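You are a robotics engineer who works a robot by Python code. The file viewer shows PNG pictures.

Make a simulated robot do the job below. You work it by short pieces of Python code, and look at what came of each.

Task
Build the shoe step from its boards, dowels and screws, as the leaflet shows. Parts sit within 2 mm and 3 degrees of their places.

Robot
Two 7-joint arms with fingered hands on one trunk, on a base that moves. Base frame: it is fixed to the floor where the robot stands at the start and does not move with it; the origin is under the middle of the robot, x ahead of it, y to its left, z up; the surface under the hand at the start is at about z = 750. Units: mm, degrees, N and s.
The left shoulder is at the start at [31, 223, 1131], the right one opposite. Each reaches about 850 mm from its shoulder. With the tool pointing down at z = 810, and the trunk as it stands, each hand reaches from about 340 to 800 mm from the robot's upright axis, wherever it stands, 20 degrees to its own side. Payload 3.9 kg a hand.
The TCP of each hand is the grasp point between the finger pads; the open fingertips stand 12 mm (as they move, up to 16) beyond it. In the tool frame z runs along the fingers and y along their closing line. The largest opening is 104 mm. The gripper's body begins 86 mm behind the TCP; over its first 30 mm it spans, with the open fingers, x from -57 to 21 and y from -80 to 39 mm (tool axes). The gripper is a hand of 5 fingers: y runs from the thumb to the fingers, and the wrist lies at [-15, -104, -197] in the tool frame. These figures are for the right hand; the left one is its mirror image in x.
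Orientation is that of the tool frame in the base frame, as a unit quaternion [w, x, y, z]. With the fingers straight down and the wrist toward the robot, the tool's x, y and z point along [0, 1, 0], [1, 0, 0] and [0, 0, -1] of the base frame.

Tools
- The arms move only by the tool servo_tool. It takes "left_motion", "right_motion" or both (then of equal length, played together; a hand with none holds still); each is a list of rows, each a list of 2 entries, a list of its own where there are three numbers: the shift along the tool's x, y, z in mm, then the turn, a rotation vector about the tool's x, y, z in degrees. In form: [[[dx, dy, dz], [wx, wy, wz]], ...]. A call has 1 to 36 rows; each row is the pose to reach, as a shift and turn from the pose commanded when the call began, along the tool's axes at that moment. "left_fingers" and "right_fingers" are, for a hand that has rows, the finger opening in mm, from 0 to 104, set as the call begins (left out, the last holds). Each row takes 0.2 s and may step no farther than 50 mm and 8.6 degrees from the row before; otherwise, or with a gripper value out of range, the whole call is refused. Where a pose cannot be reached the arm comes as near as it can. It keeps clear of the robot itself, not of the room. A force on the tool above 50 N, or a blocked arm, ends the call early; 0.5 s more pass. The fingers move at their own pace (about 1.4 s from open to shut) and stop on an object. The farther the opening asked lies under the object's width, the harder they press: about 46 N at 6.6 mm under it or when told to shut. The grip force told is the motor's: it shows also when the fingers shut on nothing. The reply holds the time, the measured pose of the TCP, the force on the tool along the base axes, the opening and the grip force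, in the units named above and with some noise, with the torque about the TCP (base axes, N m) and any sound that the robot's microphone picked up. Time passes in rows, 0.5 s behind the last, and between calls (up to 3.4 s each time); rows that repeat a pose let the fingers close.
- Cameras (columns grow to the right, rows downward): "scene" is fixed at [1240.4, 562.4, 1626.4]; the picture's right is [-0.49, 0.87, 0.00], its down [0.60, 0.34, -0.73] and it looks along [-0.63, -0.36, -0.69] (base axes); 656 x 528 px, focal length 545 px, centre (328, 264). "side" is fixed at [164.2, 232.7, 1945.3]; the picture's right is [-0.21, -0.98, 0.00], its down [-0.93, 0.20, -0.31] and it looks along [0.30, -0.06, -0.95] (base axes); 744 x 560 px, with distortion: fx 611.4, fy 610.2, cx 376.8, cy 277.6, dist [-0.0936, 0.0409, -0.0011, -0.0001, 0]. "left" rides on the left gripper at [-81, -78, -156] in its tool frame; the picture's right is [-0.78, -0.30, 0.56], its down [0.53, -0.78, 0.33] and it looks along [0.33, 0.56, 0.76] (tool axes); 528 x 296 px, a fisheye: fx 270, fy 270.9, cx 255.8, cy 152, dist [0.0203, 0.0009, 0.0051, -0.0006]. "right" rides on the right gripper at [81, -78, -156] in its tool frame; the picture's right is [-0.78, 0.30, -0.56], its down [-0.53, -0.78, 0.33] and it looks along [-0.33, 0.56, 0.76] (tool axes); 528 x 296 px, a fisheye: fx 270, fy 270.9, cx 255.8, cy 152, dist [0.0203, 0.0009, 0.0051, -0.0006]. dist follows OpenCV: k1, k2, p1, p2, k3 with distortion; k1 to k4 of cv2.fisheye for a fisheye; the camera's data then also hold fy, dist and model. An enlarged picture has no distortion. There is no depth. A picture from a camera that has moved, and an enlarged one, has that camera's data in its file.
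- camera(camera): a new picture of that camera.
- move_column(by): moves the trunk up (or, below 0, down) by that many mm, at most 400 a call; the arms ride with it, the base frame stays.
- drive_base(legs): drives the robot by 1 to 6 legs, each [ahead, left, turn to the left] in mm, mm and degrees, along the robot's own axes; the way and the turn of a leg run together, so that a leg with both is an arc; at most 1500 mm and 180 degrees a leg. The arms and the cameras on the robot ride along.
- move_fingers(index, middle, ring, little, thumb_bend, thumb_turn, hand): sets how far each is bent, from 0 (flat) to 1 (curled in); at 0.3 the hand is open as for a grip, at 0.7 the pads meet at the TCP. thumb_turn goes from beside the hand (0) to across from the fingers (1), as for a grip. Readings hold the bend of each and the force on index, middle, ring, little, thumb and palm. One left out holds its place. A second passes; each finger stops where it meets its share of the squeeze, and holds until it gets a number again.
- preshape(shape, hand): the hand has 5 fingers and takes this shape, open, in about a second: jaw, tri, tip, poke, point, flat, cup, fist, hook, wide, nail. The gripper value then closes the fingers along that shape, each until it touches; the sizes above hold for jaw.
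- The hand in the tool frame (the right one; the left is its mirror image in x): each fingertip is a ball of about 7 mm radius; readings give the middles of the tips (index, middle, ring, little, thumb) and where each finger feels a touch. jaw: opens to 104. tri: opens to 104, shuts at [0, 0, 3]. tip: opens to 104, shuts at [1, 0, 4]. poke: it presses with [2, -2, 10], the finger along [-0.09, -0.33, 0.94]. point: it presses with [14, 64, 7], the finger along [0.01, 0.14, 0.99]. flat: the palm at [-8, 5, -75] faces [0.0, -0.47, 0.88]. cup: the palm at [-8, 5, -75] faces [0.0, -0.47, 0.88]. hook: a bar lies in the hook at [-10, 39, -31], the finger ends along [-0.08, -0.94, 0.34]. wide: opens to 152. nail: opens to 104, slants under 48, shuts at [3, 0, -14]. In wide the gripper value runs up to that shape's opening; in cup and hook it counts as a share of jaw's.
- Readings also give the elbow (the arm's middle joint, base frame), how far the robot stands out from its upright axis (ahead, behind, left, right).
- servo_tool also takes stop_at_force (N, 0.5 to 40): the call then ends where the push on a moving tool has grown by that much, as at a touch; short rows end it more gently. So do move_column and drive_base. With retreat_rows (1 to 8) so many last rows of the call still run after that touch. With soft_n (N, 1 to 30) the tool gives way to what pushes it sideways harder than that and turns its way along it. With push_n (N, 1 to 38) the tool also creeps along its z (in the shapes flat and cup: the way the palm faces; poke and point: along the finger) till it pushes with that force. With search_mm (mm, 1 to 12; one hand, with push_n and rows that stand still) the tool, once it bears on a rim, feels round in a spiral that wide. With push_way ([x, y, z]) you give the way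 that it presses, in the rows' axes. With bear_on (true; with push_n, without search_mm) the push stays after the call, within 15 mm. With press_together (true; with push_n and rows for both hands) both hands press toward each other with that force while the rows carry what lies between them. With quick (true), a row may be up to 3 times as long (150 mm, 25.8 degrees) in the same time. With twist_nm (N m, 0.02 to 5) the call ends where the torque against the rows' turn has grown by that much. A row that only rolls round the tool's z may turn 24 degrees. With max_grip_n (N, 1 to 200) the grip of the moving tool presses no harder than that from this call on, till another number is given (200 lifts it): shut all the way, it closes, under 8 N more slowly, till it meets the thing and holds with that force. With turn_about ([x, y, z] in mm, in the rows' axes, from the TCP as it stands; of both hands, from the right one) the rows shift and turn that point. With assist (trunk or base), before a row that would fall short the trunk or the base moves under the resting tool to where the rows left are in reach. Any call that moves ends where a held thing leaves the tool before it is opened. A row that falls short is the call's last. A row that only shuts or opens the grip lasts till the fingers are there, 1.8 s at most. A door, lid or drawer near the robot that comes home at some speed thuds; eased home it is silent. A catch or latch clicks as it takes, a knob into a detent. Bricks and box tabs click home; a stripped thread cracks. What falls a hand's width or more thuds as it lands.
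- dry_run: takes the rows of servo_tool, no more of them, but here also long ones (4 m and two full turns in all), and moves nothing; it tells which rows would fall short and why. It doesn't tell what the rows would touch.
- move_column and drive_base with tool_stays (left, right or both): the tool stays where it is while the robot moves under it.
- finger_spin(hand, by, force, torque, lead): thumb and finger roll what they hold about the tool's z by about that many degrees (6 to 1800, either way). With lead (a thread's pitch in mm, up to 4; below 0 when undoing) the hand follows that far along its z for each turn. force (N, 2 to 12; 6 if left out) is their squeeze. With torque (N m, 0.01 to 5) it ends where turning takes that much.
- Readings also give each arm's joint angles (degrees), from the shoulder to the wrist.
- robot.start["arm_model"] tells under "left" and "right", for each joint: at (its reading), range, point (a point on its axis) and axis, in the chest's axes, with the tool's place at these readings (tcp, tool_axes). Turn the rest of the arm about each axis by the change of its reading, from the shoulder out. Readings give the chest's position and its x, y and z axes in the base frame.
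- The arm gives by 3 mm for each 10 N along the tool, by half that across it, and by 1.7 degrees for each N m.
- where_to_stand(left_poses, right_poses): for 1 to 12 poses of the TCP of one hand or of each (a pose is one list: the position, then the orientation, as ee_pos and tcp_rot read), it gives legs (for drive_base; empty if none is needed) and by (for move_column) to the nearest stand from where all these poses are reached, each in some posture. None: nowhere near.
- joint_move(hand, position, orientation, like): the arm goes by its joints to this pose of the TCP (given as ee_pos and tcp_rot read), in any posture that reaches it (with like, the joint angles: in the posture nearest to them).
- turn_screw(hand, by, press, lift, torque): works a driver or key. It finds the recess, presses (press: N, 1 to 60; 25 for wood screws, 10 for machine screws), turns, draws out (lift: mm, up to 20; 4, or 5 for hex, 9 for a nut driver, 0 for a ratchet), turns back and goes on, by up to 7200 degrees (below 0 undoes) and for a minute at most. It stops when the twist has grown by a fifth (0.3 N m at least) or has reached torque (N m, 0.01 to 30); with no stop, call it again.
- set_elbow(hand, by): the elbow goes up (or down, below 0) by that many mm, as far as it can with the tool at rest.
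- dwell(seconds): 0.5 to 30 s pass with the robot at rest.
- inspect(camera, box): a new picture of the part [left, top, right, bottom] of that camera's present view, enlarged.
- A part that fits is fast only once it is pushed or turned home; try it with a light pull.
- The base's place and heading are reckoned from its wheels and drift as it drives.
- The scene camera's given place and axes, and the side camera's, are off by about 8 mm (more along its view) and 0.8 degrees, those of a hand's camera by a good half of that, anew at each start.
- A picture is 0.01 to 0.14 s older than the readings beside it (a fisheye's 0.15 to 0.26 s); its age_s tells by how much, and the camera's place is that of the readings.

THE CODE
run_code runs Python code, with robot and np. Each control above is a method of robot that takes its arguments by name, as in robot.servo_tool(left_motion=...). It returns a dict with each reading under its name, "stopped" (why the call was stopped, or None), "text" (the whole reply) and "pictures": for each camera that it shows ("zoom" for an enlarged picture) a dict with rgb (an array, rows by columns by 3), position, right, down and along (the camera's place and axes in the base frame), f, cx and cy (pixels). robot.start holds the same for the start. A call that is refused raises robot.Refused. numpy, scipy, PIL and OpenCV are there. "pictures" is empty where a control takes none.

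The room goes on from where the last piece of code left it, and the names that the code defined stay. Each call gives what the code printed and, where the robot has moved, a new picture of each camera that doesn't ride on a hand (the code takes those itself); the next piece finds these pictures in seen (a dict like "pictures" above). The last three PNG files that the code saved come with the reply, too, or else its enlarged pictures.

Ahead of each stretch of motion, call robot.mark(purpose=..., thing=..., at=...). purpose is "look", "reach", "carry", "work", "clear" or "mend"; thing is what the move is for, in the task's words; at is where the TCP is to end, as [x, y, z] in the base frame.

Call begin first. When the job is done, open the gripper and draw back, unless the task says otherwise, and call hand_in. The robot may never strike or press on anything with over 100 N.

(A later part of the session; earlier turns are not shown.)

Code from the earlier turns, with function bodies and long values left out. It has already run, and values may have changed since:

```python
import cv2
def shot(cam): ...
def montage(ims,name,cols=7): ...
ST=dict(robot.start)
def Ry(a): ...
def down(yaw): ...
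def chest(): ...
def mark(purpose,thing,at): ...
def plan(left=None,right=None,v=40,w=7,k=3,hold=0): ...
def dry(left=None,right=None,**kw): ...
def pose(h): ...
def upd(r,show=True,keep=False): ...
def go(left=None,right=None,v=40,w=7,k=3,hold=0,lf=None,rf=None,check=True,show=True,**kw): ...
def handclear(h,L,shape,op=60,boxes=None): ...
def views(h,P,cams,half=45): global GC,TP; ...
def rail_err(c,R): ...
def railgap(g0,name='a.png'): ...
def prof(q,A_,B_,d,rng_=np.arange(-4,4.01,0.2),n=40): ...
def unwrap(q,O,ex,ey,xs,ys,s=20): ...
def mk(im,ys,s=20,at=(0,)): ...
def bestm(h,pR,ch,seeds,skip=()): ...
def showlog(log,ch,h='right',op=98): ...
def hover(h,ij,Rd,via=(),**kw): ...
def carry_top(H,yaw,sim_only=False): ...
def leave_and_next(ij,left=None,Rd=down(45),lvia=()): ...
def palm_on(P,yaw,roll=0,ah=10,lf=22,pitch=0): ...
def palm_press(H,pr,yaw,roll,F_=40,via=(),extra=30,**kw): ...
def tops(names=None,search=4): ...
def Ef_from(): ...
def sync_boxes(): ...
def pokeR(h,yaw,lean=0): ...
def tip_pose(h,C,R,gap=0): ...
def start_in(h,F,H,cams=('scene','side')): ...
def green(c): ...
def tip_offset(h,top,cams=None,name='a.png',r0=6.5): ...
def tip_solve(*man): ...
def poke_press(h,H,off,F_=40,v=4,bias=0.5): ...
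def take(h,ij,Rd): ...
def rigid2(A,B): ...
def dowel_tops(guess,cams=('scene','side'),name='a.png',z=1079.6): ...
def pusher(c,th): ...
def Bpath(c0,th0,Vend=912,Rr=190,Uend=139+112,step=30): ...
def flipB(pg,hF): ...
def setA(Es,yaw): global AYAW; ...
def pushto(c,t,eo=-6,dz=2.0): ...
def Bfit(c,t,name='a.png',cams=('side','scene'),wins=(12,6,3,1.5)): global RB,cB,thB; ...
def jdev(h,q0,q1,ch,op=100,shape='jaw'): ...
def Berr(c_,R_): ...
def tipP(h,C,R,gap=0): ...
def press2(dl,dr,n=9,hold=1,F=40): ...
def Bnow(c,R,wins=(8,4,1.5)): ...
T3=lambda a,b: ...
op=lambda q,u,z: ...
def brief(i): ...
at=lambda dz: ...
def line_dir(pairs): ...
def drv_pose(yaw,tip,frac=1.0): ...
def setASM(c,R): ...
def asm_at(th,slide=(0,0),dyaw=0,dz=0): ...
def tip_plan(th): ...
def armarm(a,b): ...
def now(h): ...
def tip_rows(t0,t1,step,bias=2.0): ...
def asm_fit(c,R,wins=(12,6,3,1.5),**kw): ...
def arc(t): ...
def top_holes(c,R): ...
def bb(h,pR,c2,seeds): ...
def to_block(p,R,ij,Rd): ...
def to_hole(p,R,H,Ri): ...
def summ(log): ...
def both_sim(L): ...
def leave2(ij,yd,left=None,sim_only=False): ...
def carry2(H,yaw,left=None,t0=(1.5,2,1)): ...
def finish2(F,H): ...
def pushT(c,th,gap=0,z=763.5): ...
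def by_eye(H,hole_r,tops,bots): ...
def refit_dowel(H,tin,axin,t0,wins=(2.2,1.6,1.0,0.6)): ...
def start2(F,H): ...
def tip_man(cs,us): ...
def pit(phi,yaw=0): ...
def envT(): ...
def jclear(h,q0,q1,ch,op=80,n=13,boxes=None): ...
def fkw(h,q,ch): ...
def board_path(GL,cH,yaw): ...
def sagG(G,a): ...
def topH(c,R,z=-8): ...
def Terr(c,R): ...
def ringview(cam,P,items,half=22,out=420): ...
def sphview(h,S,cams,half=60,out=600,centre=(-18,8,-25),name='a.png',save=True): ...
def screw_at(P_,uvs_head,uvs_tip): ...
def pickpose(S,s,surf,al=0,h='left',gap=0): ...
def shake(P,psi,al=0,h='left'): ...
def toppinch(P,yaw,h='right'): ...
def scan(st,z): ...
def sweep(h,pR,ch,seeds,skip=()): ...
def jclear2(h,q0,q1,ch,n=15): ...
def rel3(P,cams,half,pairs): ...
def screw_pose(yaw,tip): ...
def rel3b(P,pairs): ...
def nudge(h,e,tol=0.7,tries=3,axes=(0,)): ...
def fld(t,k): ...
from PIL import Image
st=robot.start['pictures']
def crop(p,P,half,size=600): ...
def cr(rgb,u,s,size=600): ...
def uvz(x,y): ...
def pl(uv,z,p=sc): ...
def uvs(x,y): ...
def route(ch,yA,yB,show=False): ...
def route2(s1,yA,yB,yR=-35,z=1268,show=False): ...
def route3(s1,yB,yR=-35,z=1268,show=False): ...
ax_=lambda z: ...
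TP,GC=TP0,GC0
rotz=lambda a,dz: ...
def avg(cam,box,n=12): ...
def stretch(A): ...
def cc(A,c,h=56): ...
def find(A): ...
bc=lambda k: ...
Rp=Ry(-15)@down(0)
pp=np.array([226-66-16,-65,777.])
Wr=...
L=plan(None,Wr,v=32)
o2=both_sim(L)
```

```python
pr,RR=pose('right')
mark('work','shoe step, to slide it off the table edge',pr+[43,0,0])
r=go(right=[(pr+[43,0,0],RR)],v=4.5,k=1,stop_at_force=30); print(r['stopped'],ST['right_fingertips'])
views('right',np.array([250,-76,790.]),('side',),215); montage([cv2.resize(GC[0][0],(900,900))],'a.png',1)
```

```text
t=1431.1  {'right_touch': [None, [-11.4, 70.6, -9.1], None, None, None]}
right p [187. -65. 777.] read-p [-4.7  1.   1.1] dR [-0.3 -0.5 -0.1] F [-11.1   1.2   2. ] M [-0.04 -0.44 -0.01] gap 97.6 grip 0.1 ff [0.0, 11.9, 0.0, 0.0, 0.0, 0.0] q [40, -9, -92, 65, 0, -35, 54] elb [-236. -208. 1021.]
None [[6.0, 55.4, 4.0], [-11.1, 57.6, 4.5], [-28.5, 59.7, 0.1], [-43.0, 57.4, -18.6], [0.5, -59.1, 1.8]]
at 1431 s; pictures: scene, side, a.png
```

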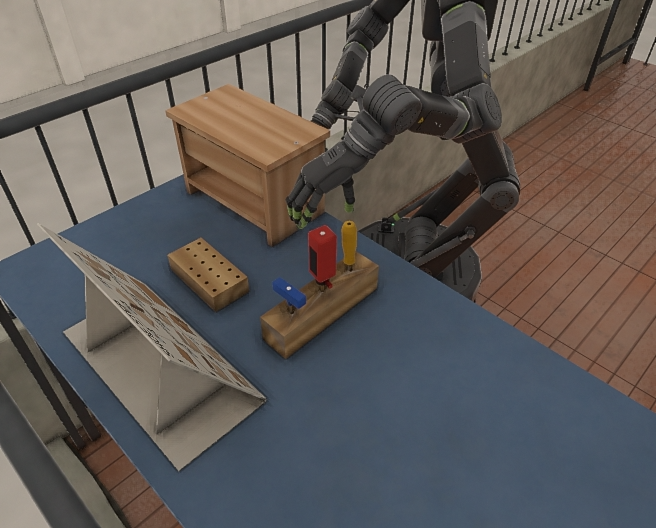

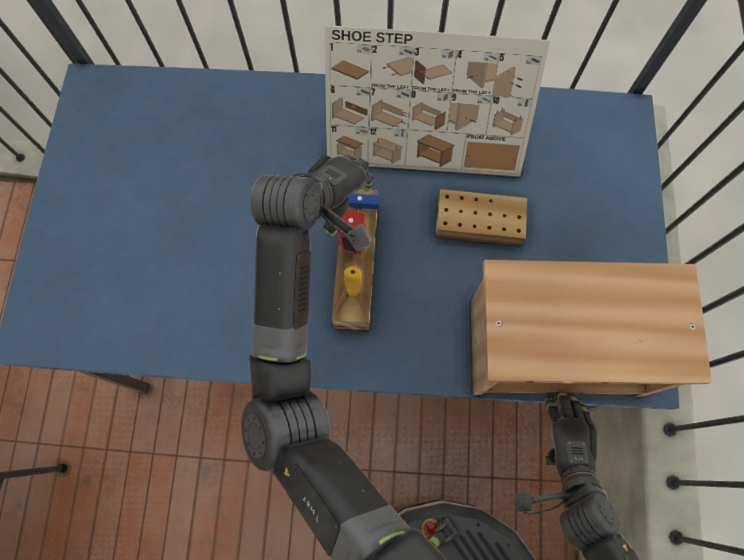

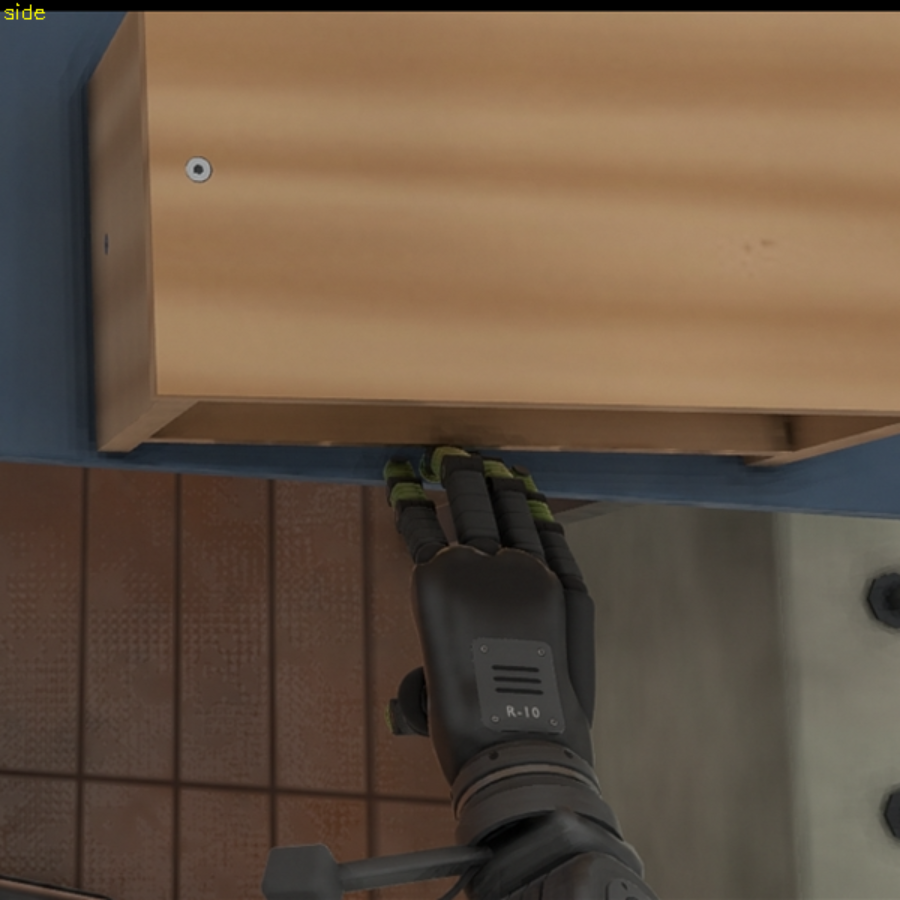

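```python
pr,RR=pose('right'); pl_,Rl_=pose('left')
Wr=[(pr+[-40,0,4],RR),(np.array([85,-55,860.]),Ry(-2)@down(0))]
Wl=[(pl_+[-45,25,70],Rl_)]
L=plan(Wl,Wr,v=25); o=both_sim(L); print([l[5][0] for l in o['right']])
mark('clear','shoe step',Wr[-1][0])
r=go(Wl,Wr,v=25)
```

```text
left ((82, 'hand', 'drv'), 18, np.float64(0.0), [-20, 56, 78, 85, 59, -96, -23], array([ 130.,  401., 1111.]))
right ((36, 'hand', 'shelf'), 14, np.float64(0.0), [48, 1, -91, 97, 20, -66, 49], array([-256., -267., 1048.]))
arm-arm (222, 'upper', 'wrist')
[36, 49, 68, 69, 59, 52, 49, 47]
t=1433.9  
left p [ 456.5  351.9 1098.2] read-p [1.7 1.1 1.1] dR [-0.1  0.1 -0. ] F [ 0.1 -0.1  0.1] M [-0.02  0.02  0.  ] gap 82.2 grip 0.0 ff [0.0, 0.1, 0.0, 0.2, 0.0, 0.0] q [-20, 56, 78, 85, 59, -97, -24] elb [ 131.  398. 1114.]
right p [ 85. -55. 860.] read-p [-0.9  1.4  1.6] dR [-0.  -0.1 -0.1] F [ 0.1 -0.2 -0.3] M [ 0.01  0.   -0.02] gap 97.5 grip 0.1 ff [0.0, 0.1, 0.1, 0.0, 0.0, 0.0] q [47, 1, -91, 98, 19, -67, 48] elb [-258. -271. 1043.]
at 1434 s; pictures: scene, side
```

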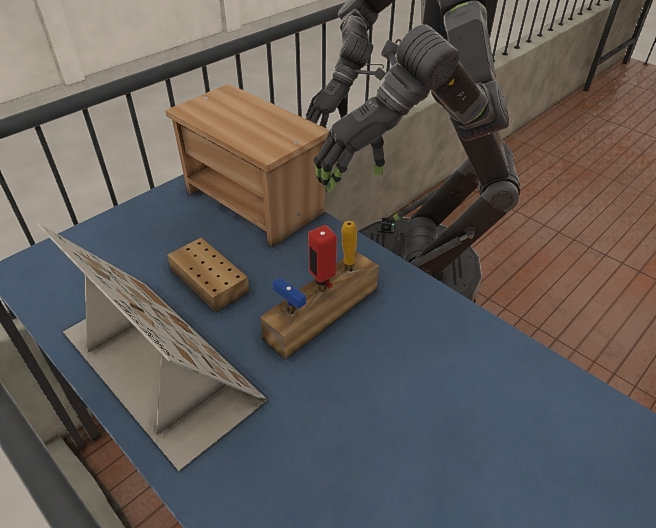

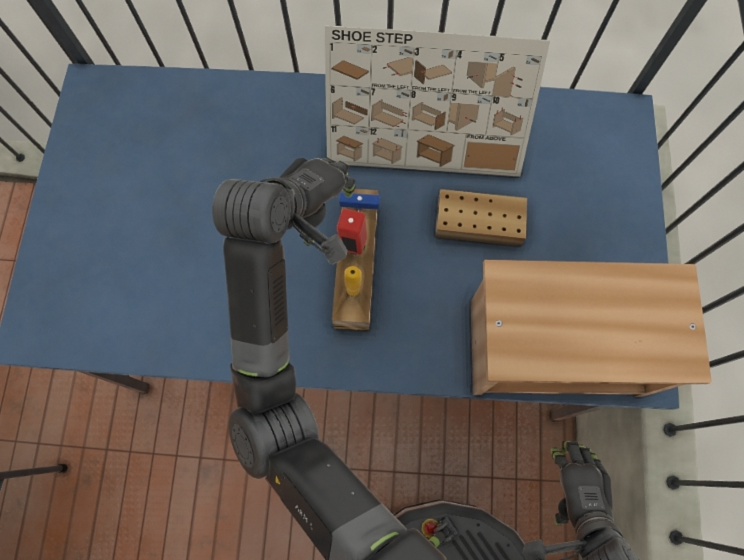

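```python
z1=robot.inspect(camera='scene',box=[140,78,350,250])['pictures']['zoom']['rgb']
z2=robot.inspect(camera='side',box=[325,25,550,180])['pictures']['zoom']['rgb']
h=min(z1.shape[0],z2.shape[0]); Image.fromarray(np.concatenate([cv2.resize(z1,(int(z1.shape[1]*760/z1.shape[0]),760)),cv2.resize(z2,(int(z2.shape[1]*760/z2.shape[0]),760))],1)).save('a.png')
s_now=shot('side')['rgb']; c_now=shot('scene')['rgb']
bl=lambda a,b:(0.5*a+0.5*b).astype(np.uint8)
Image.fromarray(np.concatenate([cv2.resize(bl(st['side']['rgb'],s_now),(1000,753)),cv2.resize(bl(st['scene']['rgb'],c_now),(935,753))],1)).save('b.png')
Image.fromarray(cv2.resize(shot('right')['rgb'],None,fx=2,fy=2)).save('c.png')
```

```text
at 1439 s; pictures: a.png, b.png, c.png
```

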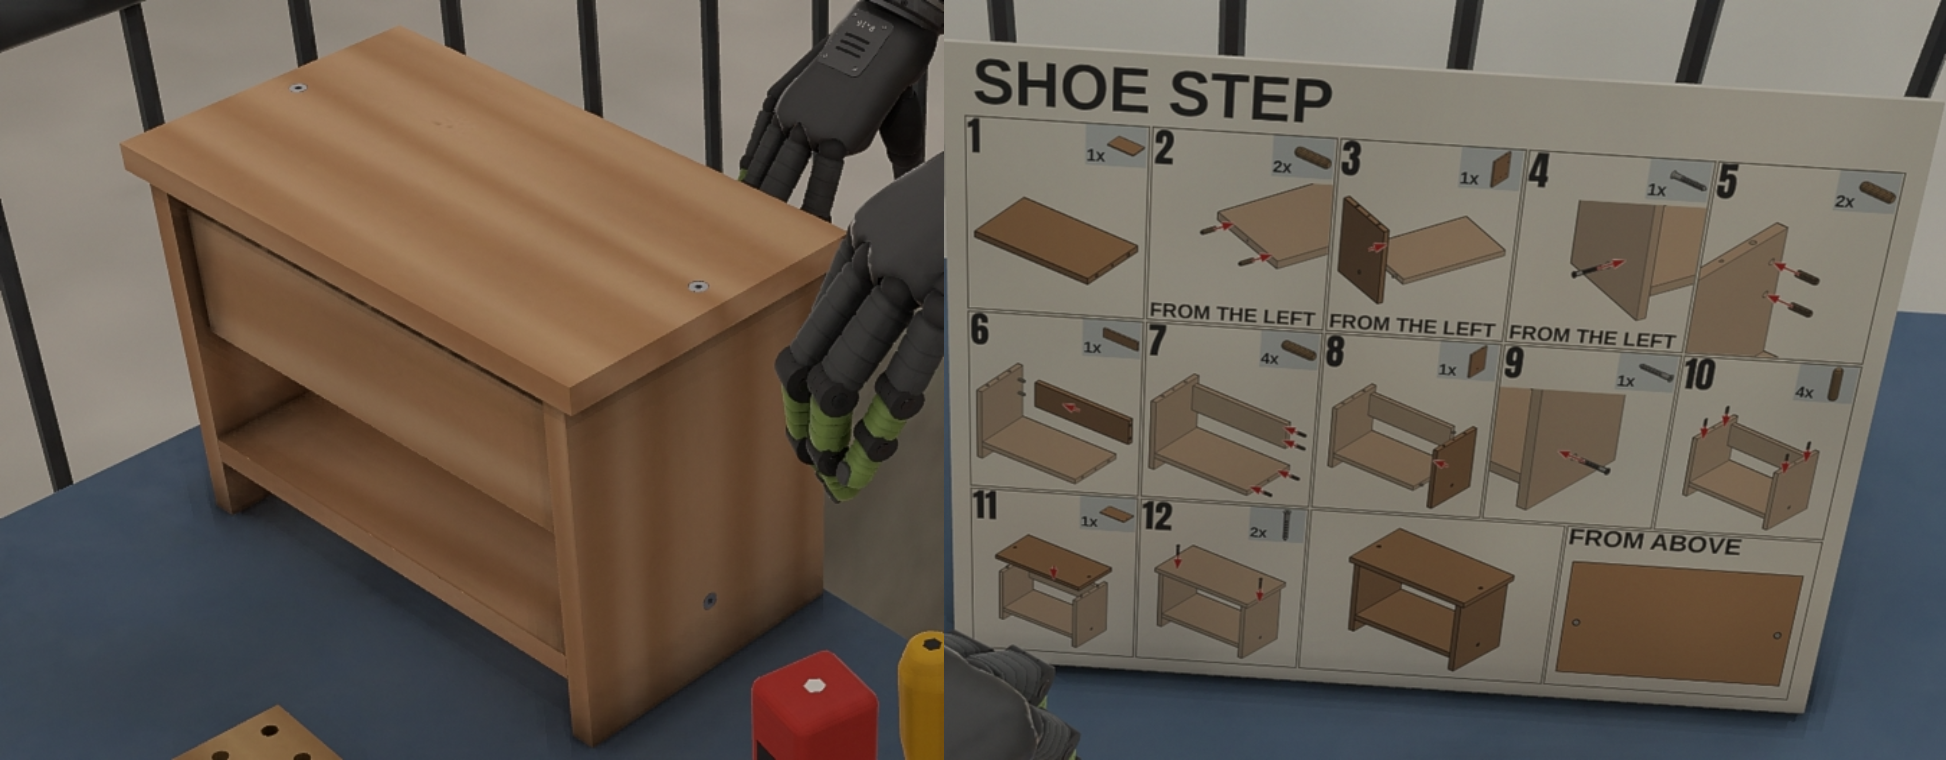

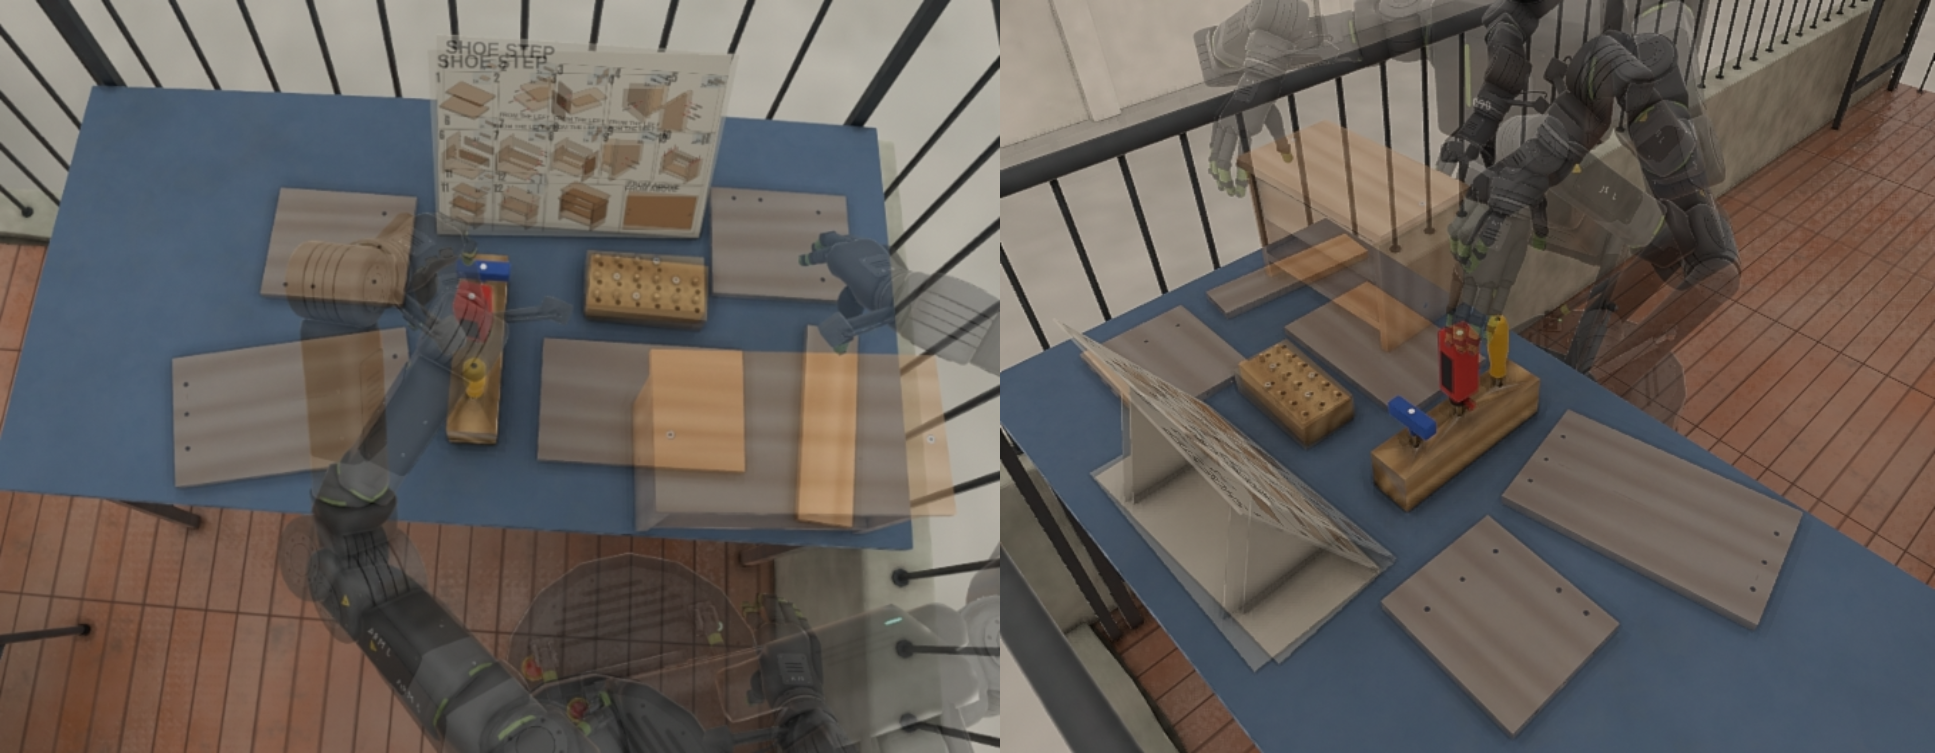

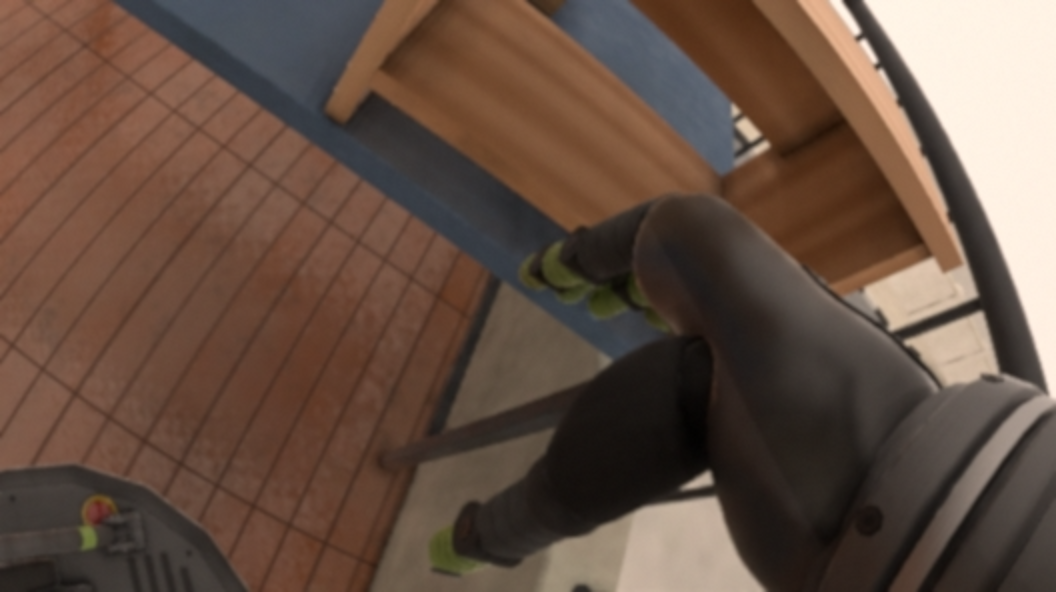

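```python
ims=[]
for cam,box in [('right',[150,0,250,75]),('right',[400,75,500,150]),('right',[340,40,440,115]),('scene',[160,105,205,150]),('scene',[245,155,290,200]),('scene',[178,165,215,200]),('scene',[250,205,290,248]),('side',[468,365,512,400])]:
    z=robot.inspect(camera=cam,box=box)['pictures']['zoom']['rgb']; ims.append(cv2.resize(z,(480,360)))
Image.fromarray(np.concatenate([np.concatenate(ims[:4],1),np.concatenate(ims[4:],1)],0)).save('a.png')
```

```text
at 1441 s; pictures: a.png
```

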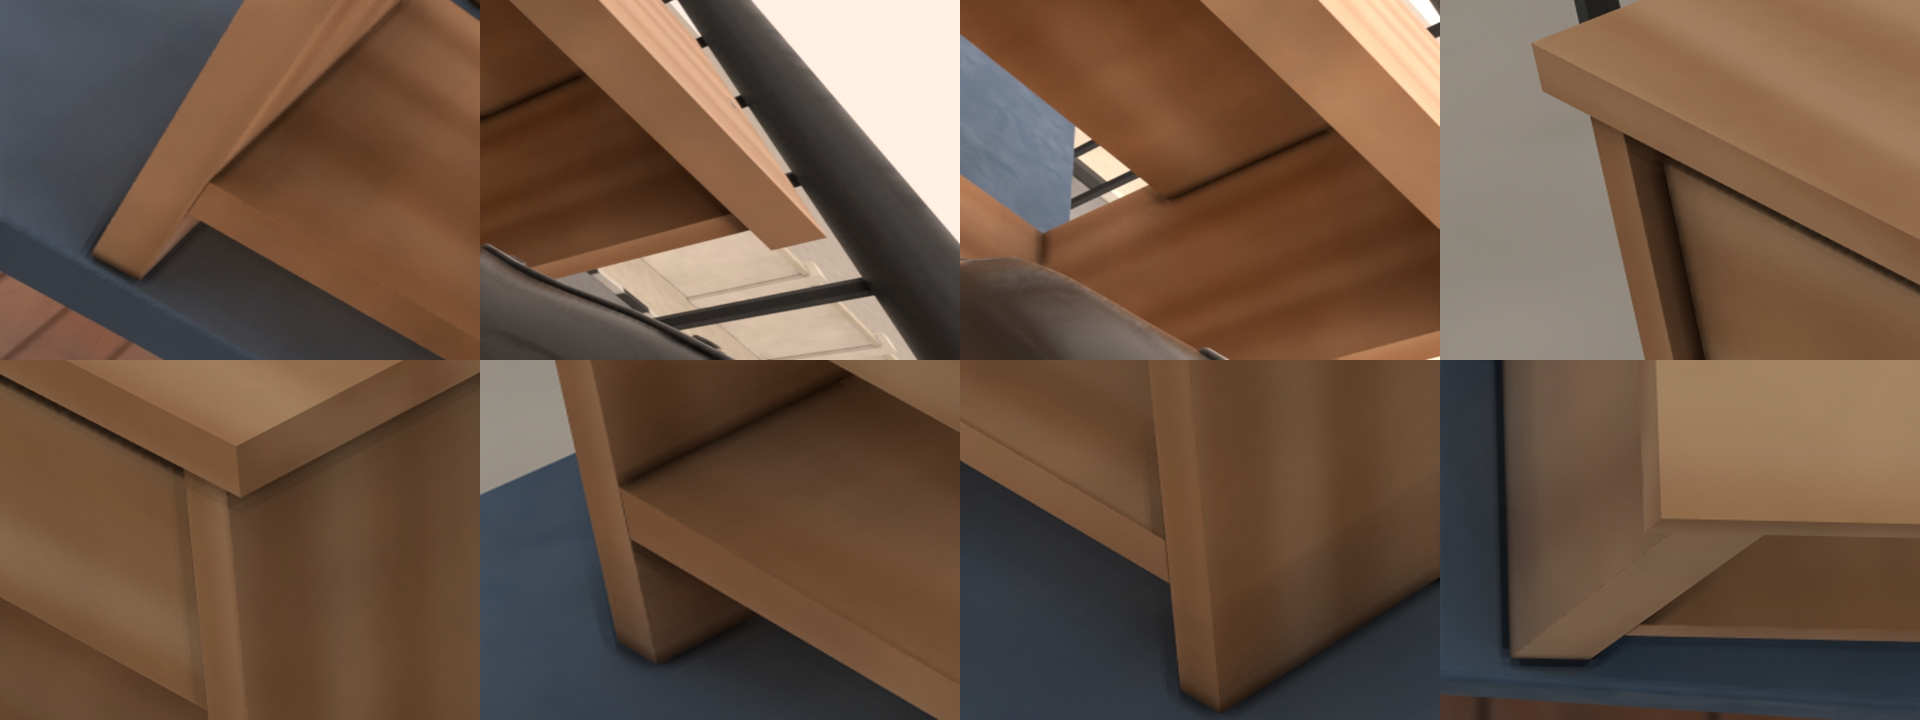

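Request:
hand_in()

```text
Handed in.
```

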